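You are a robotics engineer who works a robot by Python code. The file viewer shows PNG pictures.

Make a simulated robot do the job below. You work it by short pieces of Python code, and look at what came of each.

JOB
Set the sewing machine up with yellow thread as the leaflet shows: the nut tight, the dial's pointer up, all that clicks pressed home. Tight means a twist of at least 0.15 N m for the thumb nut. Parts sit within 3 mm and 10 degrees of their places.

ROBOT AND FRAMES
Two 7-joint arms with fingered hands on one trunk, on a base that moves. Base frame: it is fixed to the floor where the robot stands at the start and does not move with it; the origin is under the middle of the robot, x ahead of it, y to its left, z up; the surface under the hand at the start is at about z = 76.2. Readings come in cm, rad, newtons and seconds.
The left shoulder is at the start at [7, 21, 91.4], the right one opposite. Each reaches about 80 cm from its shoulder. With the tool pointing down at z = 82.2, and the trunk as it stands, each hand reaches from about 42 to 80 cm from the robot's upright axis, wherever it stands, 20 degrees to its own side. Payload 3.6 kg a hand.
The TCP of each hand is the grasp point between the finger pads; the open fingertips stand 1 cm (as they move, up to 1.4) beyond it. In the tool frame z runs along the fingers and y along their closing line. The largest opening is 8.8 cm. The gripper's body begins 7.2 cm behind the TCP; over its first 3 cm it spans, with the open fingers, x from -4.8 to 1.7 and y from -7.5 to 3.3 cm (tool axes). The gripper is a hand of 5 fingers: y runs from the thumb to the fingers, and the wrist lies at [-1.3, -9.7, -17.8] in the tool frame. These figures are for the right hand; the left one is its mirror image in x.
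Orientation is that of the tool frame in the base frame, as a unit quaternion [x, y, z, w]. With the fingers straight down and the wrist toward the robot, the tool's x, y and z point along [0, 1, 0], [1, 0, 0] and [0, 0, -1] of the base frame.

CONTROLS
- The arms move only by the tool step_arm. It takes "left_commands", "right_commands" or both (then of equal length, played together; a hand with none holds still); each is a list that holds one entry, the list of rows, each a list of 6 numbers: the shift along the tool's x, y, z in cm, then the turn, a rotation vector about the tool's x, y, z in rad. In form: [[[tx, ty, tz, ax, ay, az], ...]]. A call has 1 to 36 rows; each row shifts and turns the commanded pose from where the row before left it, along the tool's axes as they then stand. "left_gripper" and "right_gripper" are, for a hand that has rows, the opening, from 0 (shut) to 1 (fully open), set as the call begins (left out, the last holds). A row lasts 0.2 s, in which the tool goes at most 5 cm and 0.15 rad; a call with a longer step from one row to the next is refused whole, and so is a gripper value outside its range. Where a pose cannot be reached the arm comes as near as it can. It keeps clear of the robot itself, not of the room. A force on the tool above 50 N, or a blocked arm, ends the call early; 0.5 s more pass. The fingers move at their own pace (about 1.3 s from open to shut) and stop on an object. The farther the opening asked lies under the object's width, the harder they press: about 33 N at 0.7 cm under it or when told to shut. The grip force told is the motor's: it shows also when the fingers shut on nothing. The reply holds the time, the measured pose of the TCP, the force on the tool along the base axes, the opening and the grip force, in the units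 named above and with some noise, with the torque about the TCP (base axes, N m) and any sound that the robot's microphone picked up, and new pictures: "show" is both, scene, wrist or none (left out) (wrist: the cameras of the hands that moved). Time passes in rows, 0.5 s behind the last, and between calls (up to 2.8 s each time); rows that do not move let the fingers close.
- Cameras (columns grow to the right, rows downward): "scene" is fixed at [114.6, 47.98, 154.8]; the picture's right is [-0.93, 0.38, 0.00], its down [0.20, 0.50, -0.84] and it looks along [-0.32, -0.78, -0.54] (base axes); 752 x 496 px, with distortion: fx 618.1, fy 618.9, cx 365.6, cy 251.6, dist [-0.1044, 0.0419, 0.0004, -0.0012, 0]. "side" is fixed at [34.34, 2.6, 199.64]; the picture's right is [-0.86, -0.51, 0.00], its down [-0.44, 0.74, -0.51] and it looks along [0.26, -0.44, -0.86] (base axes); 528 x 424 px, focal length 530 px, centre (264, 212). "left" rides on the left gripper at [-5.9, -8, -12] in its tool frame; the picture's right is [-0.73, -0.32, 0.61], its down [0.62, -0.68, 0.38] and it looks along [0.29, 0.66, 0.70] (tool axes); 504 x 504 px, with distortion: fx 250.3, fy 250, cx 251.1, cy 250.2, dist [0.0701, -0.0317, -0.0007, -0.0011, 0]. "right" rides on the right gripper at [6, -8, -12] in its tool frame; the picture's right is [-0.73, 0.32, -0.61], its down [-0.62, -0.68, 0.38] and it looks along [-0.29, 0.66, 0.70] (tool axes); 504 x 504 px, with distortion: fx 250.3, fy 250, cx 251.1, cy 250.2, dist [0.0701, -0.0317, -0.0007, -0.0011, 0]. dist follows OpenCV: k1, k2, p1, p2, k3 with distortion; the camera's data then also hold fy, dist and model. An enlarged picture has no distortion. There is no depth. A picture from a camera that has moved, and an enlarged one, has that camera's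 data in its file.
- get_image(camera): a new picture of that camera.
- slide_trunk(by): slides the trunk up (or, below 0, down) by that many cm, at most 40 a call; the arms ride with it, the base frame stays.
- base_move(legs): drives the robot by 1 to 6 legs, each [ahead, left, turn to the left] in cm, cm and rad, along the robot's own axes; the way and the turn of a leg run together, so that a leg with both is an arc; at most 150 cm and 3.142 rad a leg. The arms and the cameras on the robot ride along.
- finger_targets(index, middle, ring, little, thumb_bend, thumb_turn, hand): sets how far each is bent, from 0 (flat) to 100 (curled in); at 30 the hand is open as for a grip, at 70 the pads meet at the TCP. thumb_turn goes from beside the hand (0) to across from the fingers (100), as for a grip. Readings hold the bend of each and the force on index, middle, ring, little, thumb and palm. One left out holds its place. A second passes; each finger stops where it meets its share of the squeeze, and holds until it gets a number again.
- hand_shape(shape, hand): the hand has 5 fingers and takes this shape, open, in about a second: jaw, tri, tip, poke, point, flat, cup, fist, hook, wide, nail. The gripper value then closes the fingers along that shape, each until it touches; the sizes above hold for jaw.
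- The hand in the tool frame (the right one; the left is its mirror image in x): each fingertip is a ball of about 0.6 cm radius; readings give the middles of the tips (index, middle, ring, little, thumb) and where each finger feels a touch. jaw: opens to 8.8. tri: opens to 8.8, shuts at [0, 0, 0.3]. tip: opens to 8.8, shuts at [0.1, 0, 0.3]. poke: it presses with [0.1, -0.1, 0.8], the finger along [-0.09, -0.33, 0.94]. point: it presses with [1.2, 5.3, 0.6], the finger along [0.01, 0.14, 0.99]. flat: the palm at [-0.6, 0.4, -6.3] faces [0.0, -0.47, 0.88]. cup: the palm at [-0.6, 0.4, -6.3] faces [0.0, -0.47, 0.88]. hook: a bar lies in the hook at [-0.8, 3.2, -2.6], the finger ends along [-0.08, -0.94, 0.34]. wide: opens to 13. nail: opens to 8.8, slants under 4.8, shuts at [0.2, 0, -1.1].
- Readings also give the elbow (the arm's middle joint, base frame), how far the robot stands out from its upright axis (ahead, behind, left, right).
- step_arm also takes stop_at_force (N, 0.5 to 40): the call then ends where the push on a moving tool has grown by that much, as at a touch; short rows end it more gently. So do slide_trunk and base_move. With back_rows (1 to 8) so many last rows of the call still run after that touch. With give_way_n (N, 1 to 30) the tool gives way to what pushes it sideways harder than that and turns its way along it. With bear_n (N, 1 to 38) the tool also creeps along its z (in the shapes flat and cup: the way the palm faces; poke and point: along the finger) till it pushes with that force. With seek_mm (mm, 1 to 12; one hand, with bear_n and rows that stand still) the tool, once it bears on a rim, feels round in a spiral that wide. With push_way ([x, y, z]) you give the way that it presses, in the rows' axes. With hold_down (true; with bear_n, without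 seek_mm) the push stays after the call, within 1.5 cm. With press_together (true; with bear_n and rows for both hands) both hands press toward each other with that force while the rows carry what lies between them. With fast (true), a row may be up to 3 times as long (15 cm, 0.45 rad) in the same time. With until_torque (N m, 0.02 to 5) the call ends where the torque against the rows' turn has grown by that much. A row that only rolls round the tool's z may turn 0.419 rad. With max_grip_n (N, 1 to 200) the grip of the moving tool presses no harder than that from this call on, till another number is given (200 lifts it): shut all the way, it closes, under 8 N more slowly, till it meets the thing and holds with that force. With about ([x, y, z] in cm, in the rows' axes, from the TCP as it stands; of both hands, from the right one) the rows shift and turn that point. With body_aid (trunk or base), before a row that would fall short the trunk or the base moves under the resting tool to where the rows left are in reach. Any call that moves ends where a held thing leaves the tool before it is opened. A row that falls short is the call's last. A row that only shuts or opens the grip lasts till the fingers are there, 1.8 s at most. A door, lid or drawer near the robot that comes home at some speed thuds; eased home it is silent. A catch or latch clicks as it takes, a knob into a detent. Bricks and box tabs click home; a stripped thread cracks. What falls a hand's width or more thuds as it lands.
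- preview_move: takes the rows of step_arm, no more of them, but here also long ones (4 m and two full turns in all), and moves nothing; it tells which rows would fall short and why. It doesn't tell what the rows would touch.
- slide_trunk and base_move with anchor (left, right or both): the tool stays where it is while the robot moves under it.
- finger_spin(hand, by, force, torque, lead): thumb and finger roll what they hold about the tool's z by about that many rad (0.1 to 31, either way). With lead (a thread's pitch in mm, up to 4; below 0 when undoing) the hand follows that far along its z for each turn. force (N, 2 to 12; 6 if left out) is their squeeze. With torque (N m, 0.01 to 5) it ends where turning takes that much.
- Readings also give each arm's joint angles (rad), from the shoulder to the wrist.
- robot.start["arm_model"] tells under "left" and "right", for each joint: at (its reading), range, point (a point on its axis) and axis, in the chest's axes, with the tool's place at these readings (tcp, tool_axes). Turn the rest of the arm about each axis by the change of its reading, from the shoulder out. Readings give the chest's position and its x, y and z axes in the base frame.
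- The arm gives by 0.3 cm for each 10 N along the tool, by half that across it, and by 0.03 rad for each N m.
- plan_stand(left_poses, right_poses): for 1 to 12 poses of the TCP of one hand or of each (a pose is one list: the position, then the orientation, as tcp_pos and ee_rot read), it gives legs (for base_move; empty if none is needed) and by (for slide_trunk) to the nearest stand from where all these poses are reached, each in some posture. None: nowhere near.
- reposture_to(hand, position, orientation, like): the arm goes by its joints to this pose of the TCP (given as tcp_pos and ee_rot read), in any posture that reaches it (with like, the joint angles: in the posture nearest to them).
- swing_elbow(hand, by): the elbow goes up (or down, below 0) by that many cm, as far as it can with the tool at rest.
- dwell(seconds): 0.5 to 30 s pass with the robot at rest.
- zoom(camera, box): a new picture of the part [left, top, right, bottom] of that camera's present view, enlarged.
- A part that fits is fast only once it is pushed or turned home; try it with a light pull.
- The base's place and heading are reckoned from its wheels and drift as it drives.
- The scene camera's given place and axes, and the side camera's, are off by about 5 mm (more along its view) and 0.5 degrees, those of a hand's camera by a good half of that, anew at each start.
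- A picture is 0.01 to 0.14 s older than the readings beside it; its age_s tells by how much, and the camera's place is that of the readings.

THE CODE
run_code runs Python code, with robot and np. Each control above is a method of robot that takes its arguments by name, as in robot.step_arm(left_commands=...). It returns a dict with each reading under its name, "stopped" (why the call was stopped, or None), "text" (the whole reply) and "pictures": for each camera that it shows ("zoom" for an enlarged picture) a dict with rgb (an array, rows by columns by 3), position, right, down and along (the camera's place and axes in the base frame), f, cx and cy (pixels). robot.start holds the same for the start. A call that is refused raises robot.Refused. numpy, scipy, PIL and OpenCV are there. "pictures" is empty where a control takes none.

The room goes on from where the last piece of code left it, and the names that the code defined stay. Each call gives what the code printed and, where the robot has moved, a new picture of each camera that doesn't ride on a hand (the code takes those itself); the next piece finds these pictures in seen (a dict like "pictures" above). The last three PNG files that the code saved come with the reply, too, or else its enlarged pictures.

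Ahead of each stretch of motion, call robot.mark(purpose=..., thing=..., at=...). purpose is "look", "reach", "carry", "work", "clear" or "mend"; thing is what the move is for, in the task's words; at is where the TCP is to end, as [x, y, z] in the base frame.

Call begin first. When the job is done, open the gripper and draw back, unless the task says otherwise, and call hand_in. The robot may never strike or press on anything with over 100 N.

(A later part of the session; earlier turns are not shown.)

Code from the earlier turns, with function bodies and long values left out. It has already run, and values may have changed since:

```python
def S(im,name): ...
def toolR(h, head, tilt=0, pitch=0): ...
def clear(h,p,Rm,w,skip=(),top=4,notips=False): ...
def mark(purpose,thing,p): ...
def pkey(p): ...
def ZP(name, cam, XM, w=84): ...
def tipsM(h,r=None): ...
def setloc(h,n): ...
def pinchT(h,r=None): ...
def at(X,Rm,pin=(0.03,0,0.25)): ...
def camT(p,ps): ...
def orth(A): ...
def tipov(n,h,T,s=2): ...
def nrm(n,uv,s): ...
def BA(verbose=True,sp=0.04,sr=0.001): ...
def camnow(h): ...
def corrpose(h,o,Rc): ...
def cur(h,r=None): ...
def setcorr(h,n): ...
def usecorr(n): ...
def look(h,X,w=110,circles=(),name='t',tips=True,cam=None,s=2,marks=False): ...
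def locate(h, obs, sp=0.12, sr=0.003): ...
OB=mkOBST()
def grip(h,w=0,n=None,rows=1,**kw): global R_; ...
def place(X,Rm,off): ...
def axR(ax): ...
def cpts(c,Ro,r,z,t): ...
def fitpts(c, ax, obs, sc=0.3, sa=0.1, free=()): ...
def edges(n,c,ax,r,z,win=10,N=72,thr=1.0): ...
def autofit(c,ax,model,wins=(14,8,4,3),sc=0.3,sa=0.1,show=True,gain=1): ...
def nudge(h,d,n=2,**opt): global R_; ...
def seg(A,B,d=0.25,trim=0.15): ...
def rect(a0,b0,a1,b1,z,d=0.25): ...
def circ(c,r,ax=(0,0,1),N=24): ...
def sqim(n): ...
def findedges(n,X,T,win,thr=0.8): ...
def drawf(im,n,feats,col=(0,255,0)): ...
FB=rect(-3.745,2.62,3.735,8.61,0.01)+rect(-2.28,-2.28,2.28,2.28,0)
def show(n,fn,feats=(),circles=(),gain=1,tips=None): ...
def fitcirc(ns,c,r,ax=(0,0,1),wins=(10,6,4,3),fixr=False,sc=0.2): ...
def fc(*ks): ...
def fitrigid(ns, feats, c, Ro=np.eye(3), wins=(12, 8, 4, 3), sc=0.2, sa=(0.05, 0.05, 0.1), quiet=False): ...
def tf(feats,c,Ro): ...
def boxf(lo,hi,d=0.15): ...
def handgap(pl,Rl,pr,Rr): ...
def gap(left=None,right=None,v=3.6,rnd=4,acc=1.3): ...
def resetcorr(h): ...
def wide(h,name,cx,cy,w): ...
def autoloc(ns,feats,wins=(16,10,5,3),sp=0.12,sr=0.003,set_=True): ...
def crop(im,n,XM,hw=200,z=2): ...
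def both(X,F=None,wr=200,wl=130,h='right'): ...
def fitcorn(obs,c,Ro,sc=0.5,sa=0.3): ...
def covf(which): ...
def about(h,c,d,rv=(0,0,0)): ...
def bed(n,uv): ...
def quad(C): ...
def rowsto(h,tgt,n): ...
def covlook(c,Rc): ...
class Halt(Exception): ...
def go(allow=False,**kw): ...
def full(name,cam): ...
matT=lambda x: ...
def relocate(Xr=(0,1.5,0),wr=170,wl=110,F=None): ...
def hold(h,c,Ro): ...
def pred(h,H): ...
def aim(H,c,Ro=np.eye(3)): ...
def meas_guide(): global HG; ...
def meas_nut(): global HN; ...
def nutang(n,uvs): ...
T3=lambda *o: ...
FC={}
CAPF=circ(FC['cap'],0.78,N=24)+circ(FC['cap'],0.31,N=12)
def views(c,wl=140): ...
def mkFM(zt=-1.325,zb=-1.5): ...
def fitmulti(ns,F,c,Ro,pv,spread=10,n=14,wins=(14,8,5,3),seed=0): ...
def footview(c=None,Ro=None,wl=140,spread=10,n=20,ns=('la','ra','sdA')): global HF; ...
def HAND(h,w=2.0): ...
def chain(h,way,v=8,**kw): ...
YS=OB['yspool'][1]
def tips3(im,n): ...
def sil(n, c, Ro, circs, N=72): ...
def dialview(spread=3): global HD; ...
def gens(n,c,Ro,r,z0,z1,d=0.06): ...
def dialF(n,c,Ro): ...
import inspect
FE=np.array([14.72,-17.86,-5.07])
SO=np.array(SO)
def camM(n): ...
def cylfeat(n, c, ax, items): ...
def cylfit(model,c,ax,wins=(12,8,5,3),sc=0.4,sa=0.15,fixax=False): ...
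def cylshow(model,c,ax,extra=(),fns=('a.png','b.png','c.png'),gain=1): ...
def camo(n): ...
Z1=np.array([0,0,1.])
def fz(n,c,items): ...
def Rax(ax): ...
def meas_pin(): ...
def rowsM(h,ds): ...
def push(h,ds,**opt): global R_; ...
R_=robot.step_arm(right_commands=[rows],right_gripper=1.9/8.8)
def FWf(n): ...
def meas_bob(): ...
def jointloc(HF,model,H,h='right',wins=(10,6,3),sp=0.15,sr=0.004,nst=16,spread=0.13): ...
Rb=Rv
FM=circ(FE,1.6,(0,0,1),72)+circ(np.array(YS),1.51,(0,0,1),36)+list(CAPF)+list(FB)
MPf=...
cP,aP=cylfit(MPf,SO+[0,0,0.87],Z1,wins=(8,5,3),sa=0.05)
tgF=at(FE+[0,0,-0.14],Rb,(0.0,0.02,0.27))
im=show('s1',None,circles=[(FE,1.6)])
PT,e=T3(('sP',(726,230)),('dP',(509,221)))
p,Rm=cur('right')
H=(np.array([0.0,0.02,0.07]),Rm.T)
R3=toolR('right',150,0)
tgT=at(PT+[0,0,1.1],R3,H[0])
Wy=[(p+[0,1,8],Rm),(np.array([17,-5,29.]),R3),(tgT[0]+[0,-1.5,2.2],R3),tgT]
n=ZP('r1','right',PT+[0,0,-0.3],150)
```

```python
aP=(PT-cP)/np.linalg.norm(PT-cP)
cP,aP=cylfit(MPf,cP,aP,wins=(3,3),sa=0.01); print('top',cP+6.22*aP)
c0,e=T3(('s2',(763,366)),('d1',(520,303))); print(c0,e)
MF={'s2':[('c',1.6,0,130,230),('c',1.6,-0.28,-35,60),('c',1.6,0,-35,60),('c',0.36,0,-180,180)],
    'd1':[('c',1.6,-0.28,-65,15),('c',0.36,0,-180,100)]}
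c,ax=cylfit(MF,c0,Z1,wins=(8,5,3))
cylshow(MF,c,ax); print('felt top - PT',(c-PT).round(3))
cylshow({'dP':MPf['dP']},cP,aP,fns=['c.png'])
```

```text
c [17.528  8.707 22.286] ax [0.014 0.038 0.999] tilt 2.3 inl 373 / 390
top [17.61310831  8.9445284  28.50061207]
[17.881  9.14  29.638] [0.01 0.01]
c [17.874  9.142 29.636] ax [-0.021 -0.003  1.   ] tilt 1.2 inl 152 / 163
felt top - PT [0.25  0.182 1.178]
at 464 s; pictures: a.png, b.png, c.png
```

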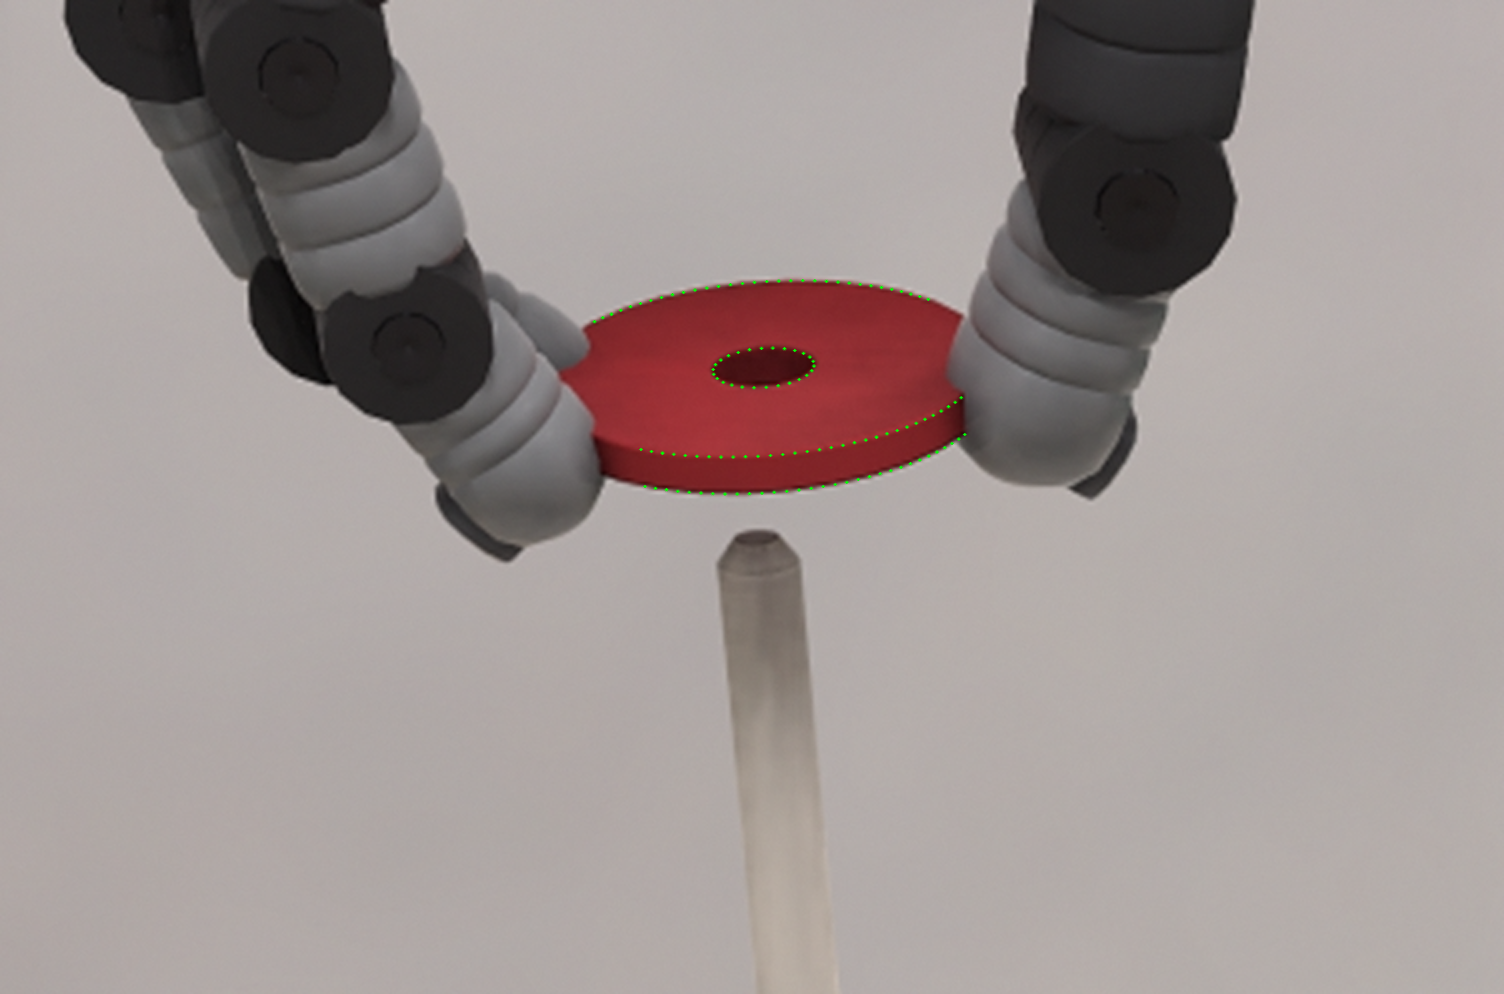

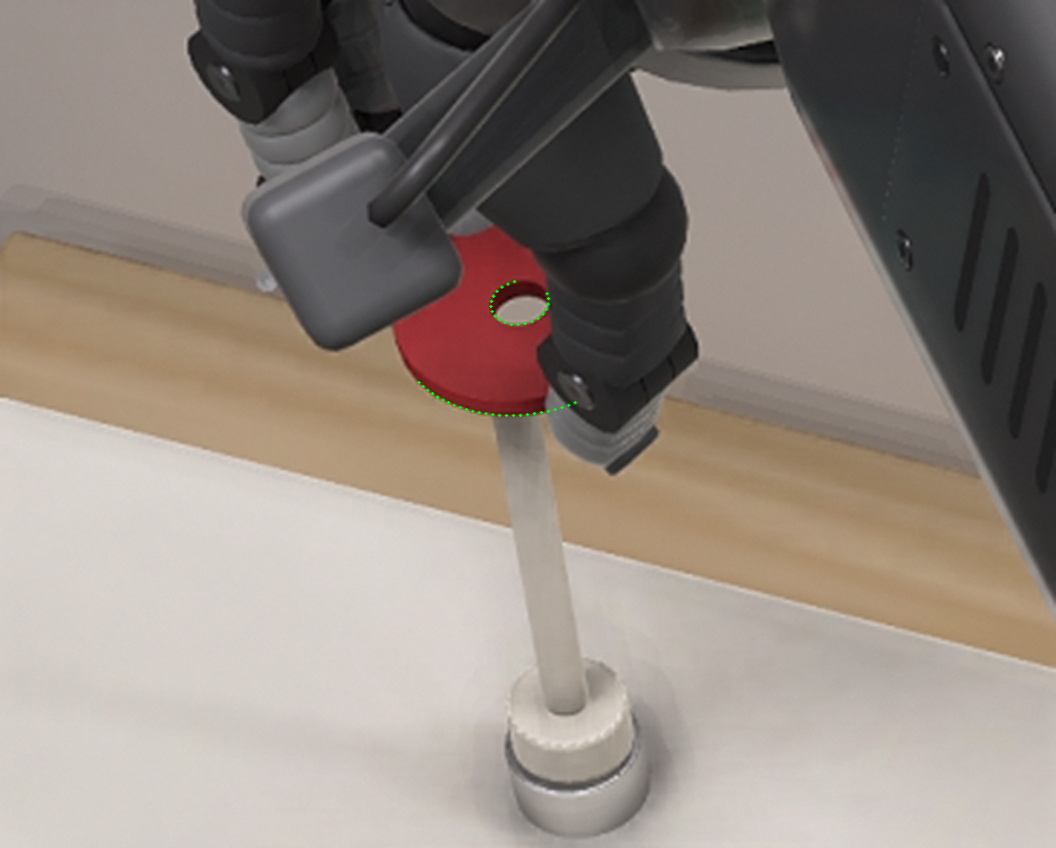

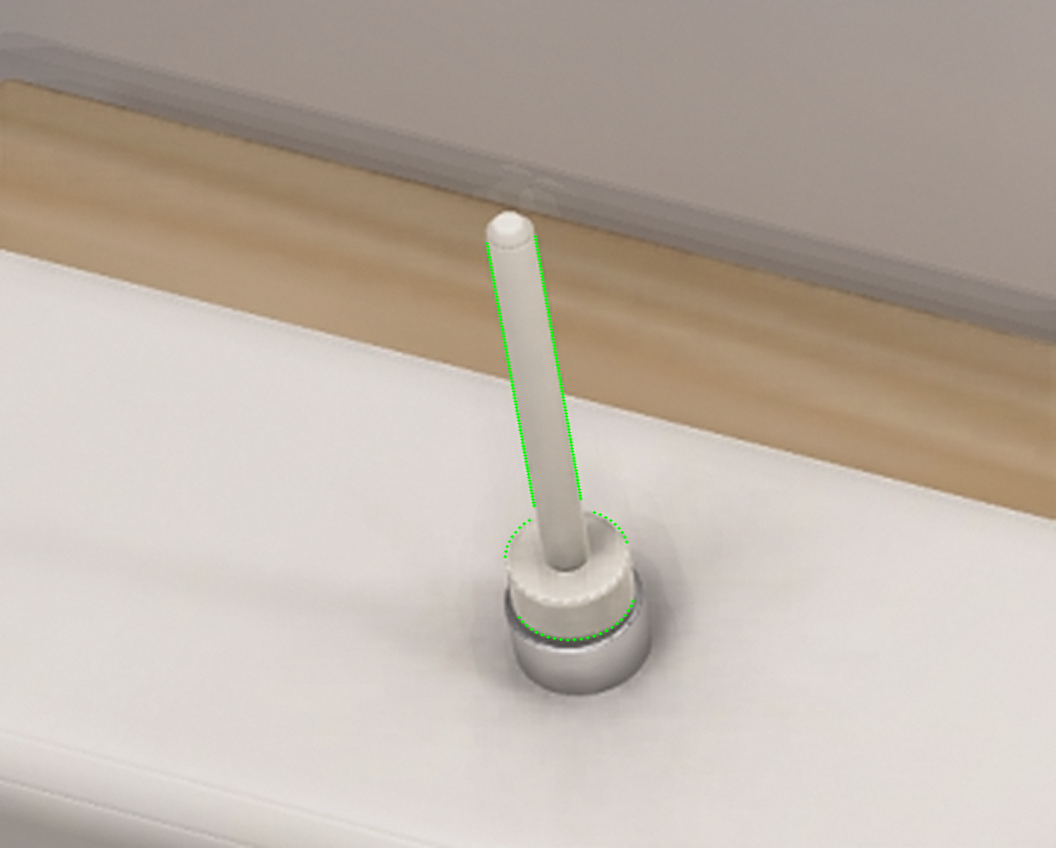

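```python
PT=cP+6.2*aP
d=PT+[0,0,0.28+0.15]-c
mark('carry','red felt',cur('right')[0]+d)
push('right',[d*[0.6,0.6,0.3],d*[0.4,0.4,0.4],d*[0,0,0.3],[0,0,0]])
def multifit(model,c,ax,n=12,spread=0.12,**kw):
    import io,contextlib
    rng=np.random.default_rng(1); best=None
    for k in range(n):
        b=io.StringIO()
        with contextlib.redirect_stdout(b): c1,a1=cylfit(model,c+(rng.normal(0,spread,3) if k else 0),ax,**kw)
        t=b.getvalue(); sc=int(t.split('inl')[1].split('/')[0])
        if best is None or sc>best[0]: best=(sc,c1,a1,t)
    print(best[3],end=''); return best[1],best[2]
ZP('s2','scene',PT+[0,0,0.3],60); ZP('d1','side',PT+[0,0,-1],60)
c,ax=multifit(MF,c+d,ax,wins=(10,6,3),sa=0.04); cylshow(MF,c,ax,extra=[(PT,0.15)]); print('felt bottom - PT',(c-0.28*ax-PT).round(3))
```

```text
right M [17.57  8.63 29.  ] F [-0.7 -0.2  0.5] w 2.35 grip 6.0 ff [1.9, 3.5, 0.0, 0.1, 5.0, 0.0] q [ 1.65  0.3  -1.48  1.1   1.76 -1.09 -0.3 ]
   tips [0.72, 1.66, 0.34] [0.13, -1.89, 0.24] stopped None {'right_touch': [[0.49, 1.29, 0.29], [-0.67, 1.46, 0.33], None, None, [-0.1, -1.4, 0.29]], "right joints allow a turn about the tool's z of": [1.92, -0.524]}
c [17.528  9.016 28.899] ax [-0.022 -0.004  1.   ] tilt 1.3 inl 149 / 158
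felt bottom - PT [-0.079  0.074  0.138]
at 465 s; pictures: scene, side, a.png, b.png
```

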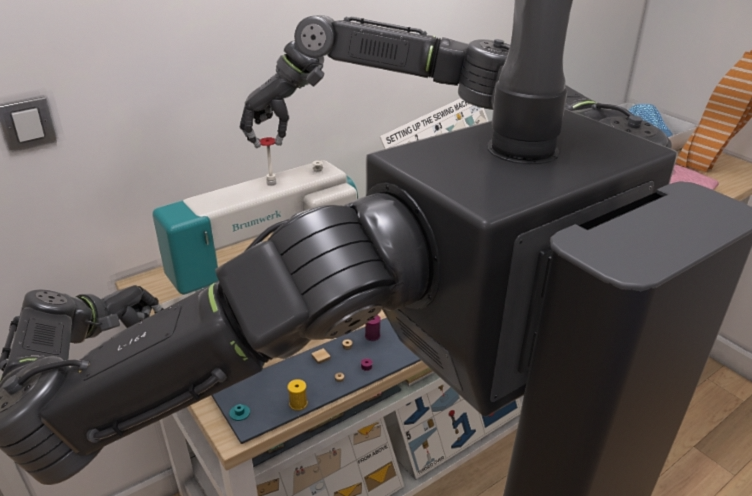

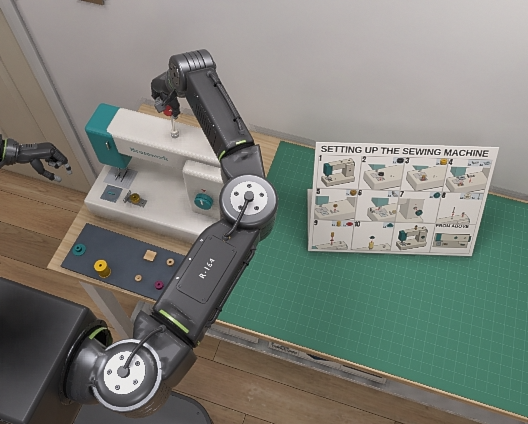

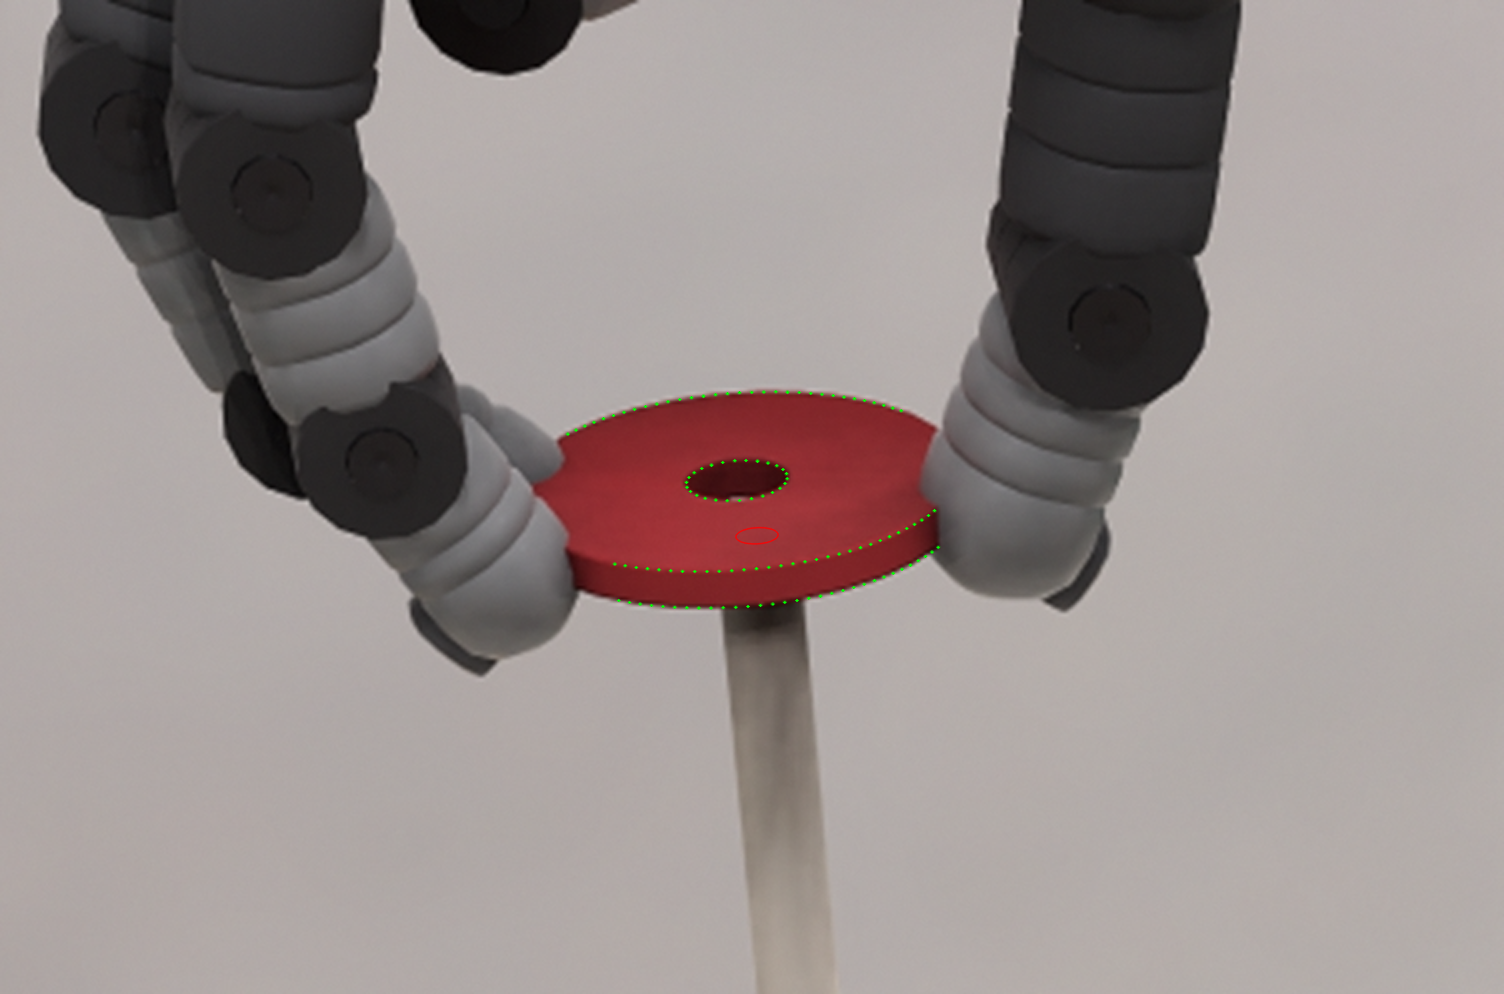

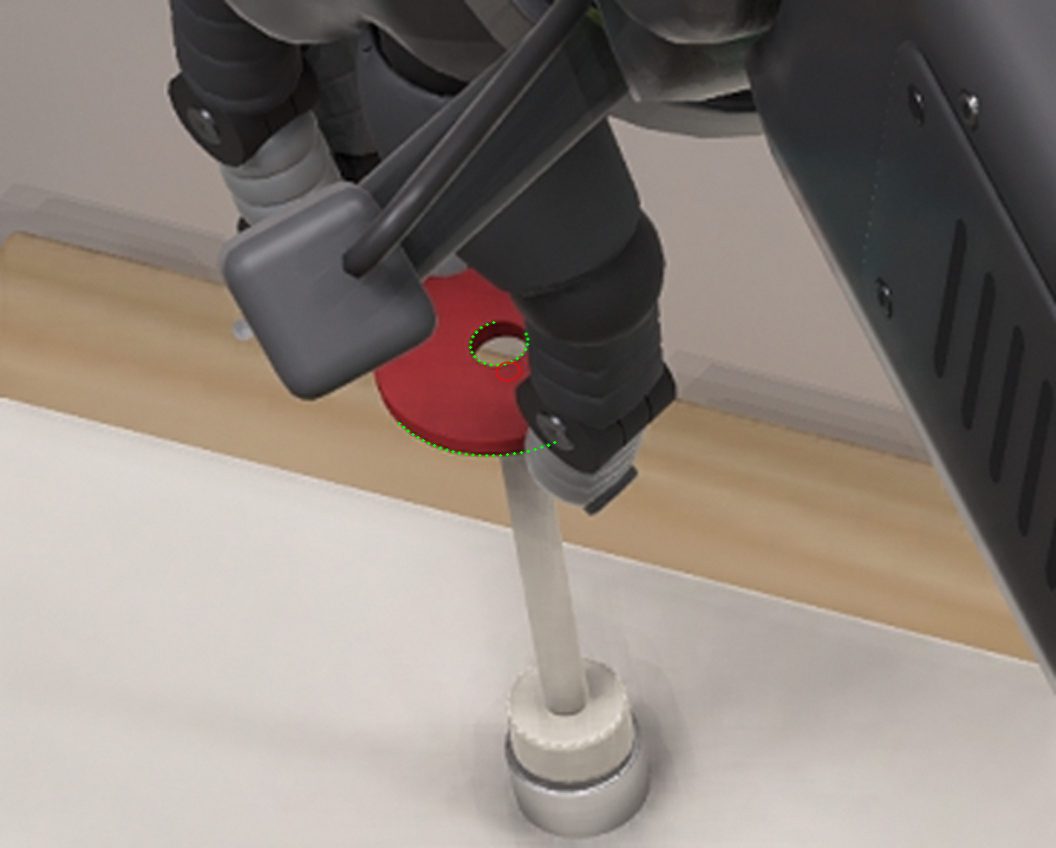

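```python
H=hold('right',c,Rax(ax))
p,Rm=cur('right')
d1=np.array([0.05,-0.07,0]); 
lat=np.r_[SO[:2]-(c[:2]+d1[:2]),0]
zt=(cP[2]+0.28+0.12)-c[2]
mark('work','red felt',p+d1+lat+[0,0,zt])
ds=[d1]+[[0,0,-0.25]]*3+[lat/3+[0,0,-0.4]]*3; rest=zt+0.75+1.2
ds+=[[0,0,rest/10]]*10+[[0,0,0]]
push('right',ds,stop_at_force=2.5)
c,Ro=pred('right',H); print('felt top - collar top',(c-cP).round(2))
ZP('s1','scene',SO+[0,0,3.0],100); show('s1','a.png',circles=[(SO+[0,0,z],0.3) for z in(4,7.1)])
n=ZP('r1','right',SO+[0,0,1.5],170); usecorr(n); show('r1','b.png')
ZP('d1','side',SO+[0,0,3],60); show('d1','c.png')
```

```text
right M [17.53  8.32 22.68] F [-0.5  0.1  0.1] w 2.5 grip 6.2 ff [1.8, 3.3, 0.0, 0.0, 5.1, 0.1] q [ 1.56  0.32 -1.54  1.15  1.72 -0.97 -0.29]
   tips [0.72, 1.66, 0.34] [-0.03, -1.94, 0.15] stopped None {'right_touch': [[0.52, 1.33, 0.27], [-0.66, 1.49, 0.2], None, None, [-0.05, -1.43, 0.14]], "right joints allow a turn about the tool's z of": [2.094, -0.524]}
felt top - collar top [-0.04  0.    0.29]
at 469 s; pictures: scene, side, a.png, b.png, c.png
```

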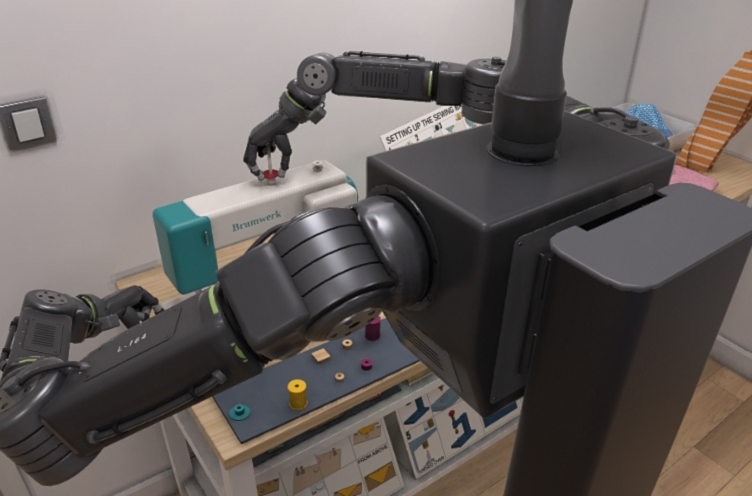

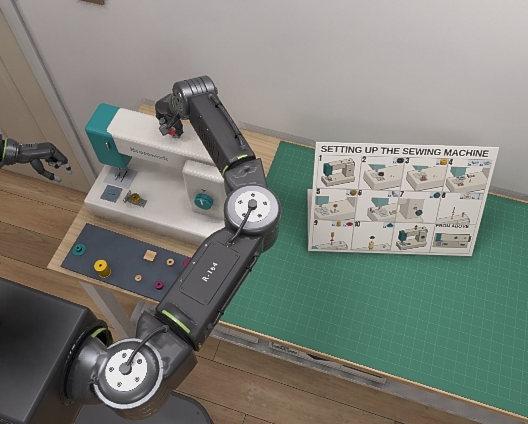

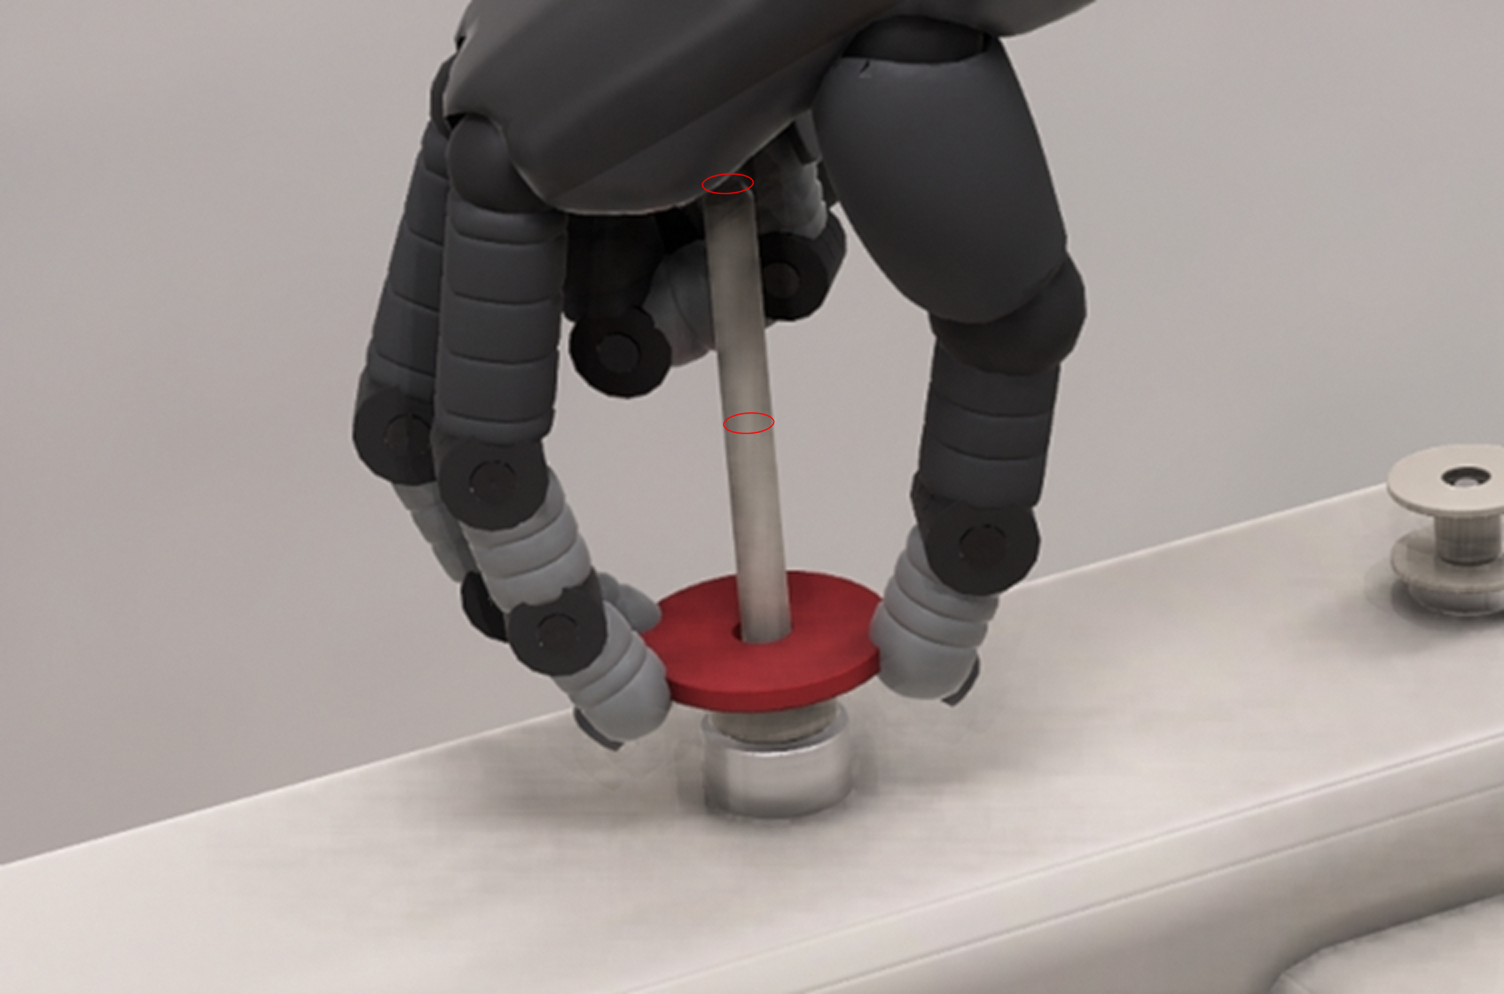

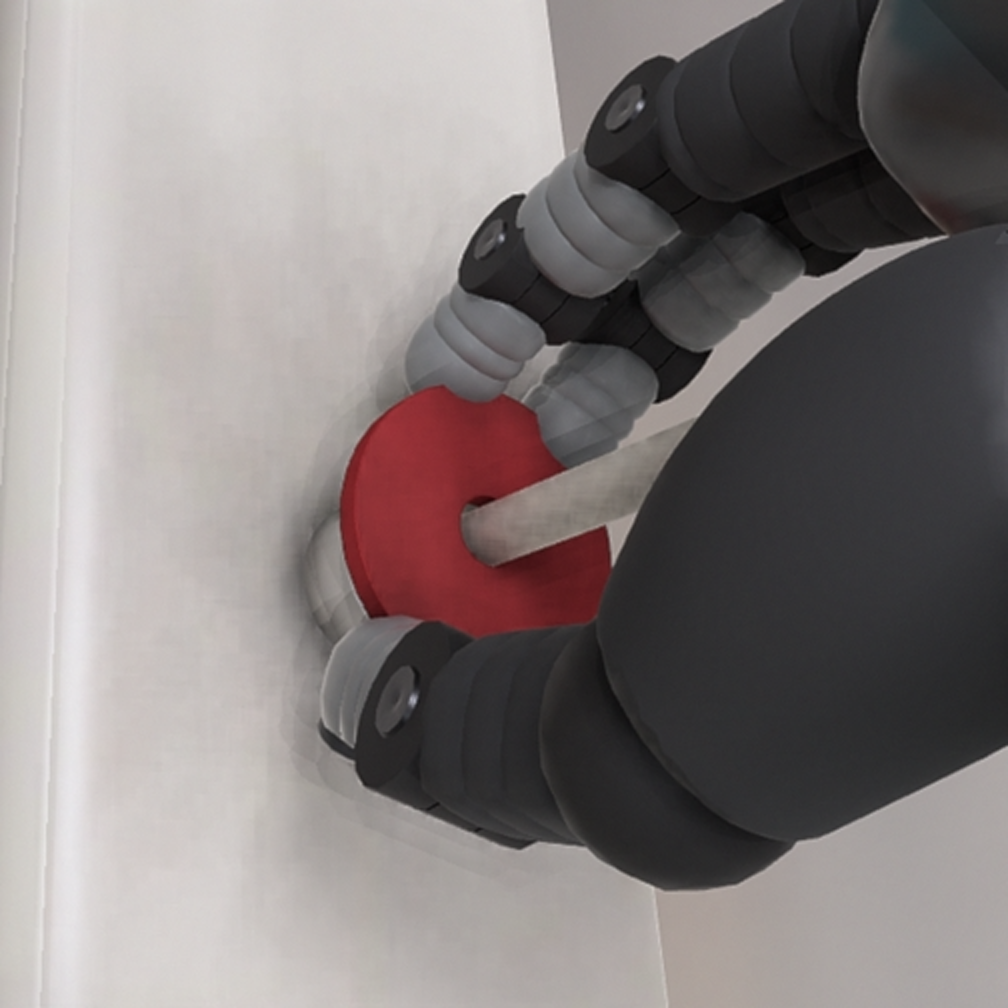

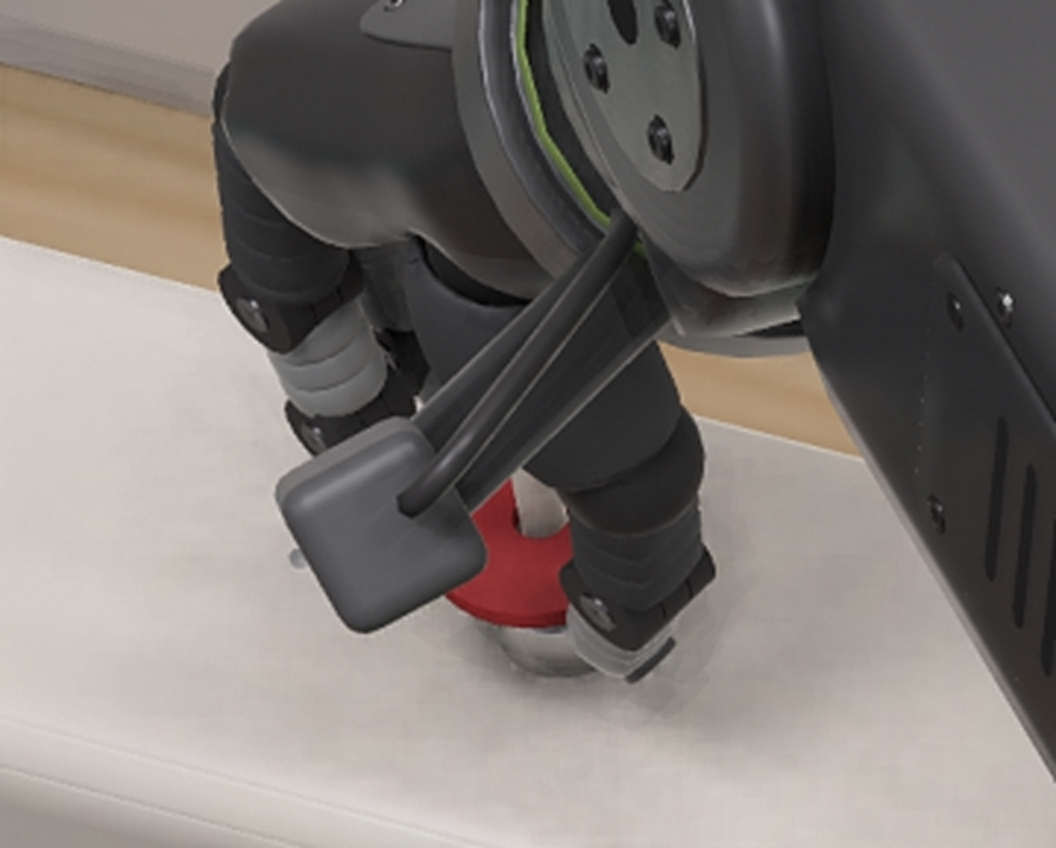

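```python
YS=np.array(YS); CA=np.array(FC['cap'])
OB['felt']=('c',SO.copy(),1.65,22.25,22.6)
tgY=at(YS+[0,0,-1.2],Rb,(0.0,0.03,0.27))
for w in (4.4,3.0): print(w,clear('right',tgY[0],tgY[1],w,top=4))
p,Rm=cur('right')
Wy=[(p+[0,0,10],Rm),(np.array([14.5,-2,31.]),Rm),(np.array([6.5,-17,13.]),Rb),(tgY[0]+[0,0,2.8],Rb)]
go(right=Wy,rw=4.3,rnd=3,v=4,dry=True)
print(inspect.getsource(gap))
tgC=at(CA+[0,0,-0.35],Rb,(-0.04,0.2,0.28))
print(gap(cur('left'),tgY),gap(cur('left'),tgC))
print(chain('right',Wy+[tgY,(tgY[0]+[0,0,8],Rb),(np.array([16,-5,33.]),R3),(PT+[0,0,5.5],R3),(PT+[0,0,-3],R3)]))
print(chain('right',Wy[:3]+[(tgC[0]+[0,0,6],Rb),tgC]))
```

```text
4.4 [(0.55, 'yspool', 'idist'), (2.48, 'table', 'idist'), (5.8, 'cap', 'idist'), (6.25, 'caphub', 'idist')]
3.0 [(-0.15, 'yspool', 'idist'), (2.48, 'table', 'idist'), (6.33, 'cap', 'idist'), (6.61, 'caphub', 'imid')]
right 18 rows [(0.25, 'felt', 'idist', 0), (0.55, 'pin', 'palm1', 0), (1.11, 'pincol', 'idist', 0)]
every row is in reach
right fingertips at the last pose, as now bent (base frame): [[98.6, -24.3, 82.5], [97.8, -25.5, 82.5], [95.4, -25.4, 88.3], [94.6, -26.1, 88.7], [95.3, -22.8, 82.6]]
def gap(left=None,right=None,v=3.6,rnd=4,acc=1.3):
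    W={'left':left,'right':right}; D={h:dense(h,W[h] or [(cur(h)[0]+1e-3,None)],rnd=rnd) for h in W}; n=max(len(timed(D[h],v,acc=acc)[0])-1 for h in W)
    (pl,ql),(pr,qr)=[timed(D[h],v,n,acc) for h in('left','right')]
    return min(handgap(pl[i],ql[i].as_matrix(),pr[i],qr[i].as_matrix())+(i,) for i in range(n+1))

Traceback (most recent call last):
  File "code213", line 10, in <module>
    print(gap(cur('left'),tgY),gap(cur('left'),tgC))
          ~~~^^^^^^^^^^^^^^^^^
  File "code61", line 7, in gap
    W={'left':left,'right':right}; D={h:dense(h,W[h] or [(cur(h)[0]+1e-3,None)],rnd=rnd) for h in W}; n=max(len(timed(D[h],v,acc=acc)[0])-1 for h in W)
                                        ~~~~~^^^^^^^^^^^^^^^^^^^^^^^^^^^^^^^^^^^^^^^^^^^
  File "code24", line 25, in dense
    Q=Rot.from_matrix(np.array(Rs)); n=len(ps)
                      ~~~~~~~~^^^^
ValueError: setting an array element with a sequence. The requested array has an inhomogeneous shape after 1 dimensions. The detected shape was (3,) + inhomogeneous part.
at 469 s; pictures: scene, side
```

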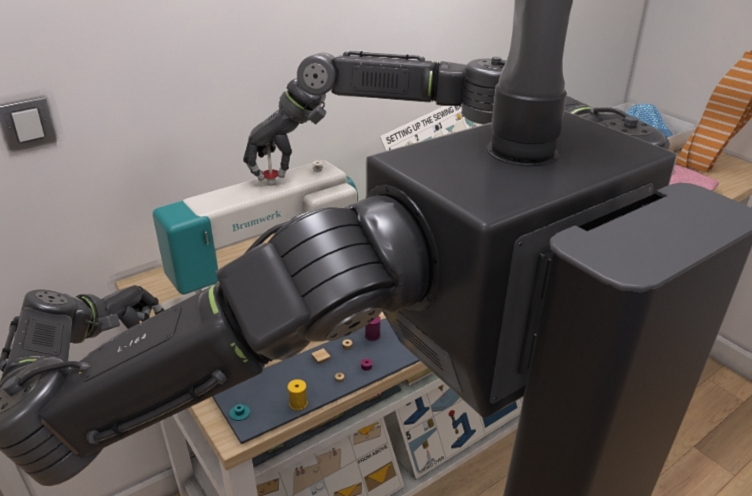

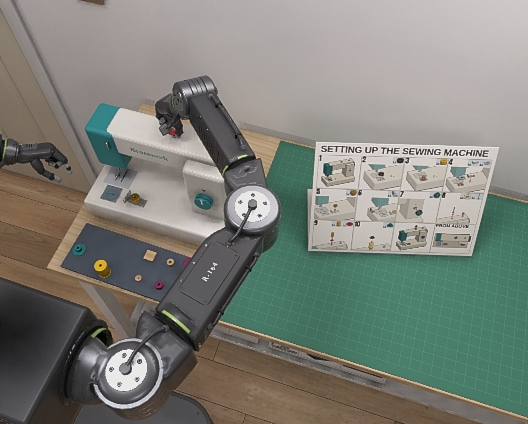

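```python
print(gap(None,Wy+[tgY]),gap(None,Wy[:3]+[(tgC[0]+[0,0,6],Rb),tgC]))
print(chain('right',Wy+[tgY,(tgY[0]+[0,0,8],Rb),(np.array([16,-5,33.]),R3),(PT+[0,0,5.5],R3),(PT+[0,0,-3],R3)]))
print(chain('right',Wy[:3]+[(tgC[0]+[0,0,6],Rb),tgC]))
```

```text
(18.3, 'tdist', 'iprox', 17) (10.3, 'tdist', 'palm2', 20)
('every row is in reach\nright fingertips at the last pose, as now bent (base frame): [[93.5, -53.3, 108.2], [93.1, -54.8, 108.2], [90.8, -55.4, 114.0], [90.3, -56.3, 114.4], [89.8, -52.9, 108.3]]', 22)
('every row is in reach\nright fingertips at the last pose, as now bent (base frame): [[108.2, -25.6, 77.6], [107.4, -26.9, 77.6], [105.0, -26.8, 83.4], [104.2, -27.5, 83.8], [104.9, -24.1, 77.7]]', 15)
at 469 s; pictures: scene, side
```

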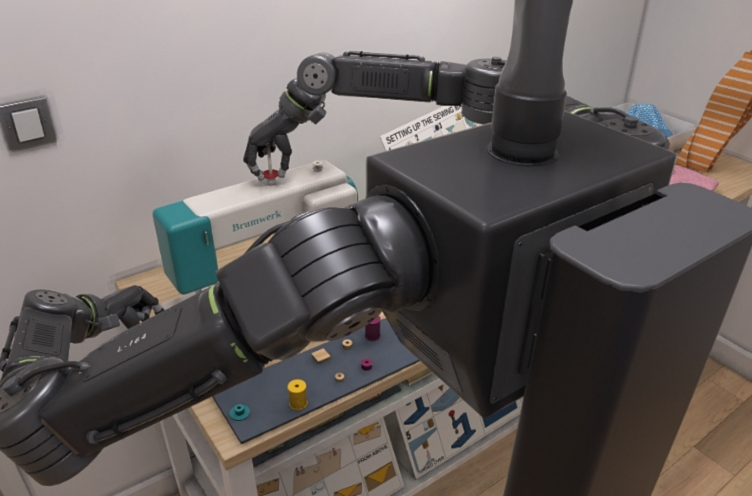

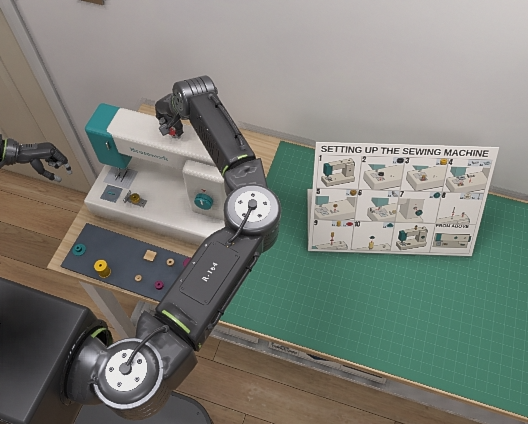

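```python
mark('clear','red felt',p+[0,0,10])
grip('right',4.4,rows=1)
mark('reach','yellow spool',tgY[0])
go(right=Wy,rnd=3,v=4,pad=1)
n=ZP('r1','right',YS+[0,0,-1],190); usecorr(n); n=ZP('r3','right',CA,120); usecorr(n); n=ZP('r2','right',[0,0,0],110); usecorr(n)
FM=circ(YS,1.51,(0,0,1),72)+circ(YS,0.35,(0,0,1),24)+list(CAPF)+list(FB)
autoloc(['r1','r3','r2'],FM)
for n,fn in zip(['r1','r3'],['a.png','b.png']): im=show(n,None,feats=FM); S(tips3(im,n),fn)
ZP('sP','scene',SO+[0,0,3.6],100); ZP('dP','side',SO+[0,0,3.6],60)
MPg={'sP':[('g',0.3,0.8,5.9),('c',0.15,6.22,90,270)],'dP':[('g',0.3,2.0,5.9),('c',0.15,6.22,120,240)]}
cP2,aP2=multifit(MPg,cP,aP*0.5+Z1*0.5,spread=0.06,wins=(8,5,3),sa=0.03,sc=0.05); print('top',cP2+6.2*aP2)
cylshow({'dP':MPg['dP']},cP2,aP2,fns=['c.png'],extra=[(cP+[0,0,0.28],1.6)])
```

```text
right M [17.59  8.33 22.69] F [-0.5  0.5 -0.1] w 4.35 grip 0.0 ff [0.0, 0.1, 0.0, 0.0, 0.0, 0.0] q [ 1.56  0.32 -1.54  1.15  1.72 -0.97 -0.29]
   tips [0.67, 2.78, 0.42] [-0.01, -2.85, 0.19] stopped None {'left_mean force': [-0.07, -0.05, 0.02], 'right_mean force': [0.21, 0.04, 0.11], "right joints allow a turn about the tool's z of": [2.094, -0.524]}
right M [  5.76 -18.72  -0.2 ] F [-0.9 -0.6  0.4] w 4.35 grip 0.0 ff [0.1, 0.1, 0.0, 0.1, 0.0, 0.0] q [ 1.21  0.14 -2.01  1.87  0.38 -1.06  1.42]
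   tips [0.67, 2.78, 0.42] [-0.01, -2.85, 0.19] stopped None {"right joints allow a turn about the tool's z of": [1.047, -1.047]}
right located: inliers 157 / 178 of 308; corr right tcp shift [ 0.052 -0.124  0.042] total [-0.09 -0.33 -0.06] [-0.07  0.05  0.  ]
c [17.516  8.685 22.271] ax [0.006 0.016 1.   ] tilt 1.0 inl 285 / 289
top [17.55022333  8.78258744 28.47061663]
at 474 s; pictures: scene, side, a.png, b.png, c.png
```

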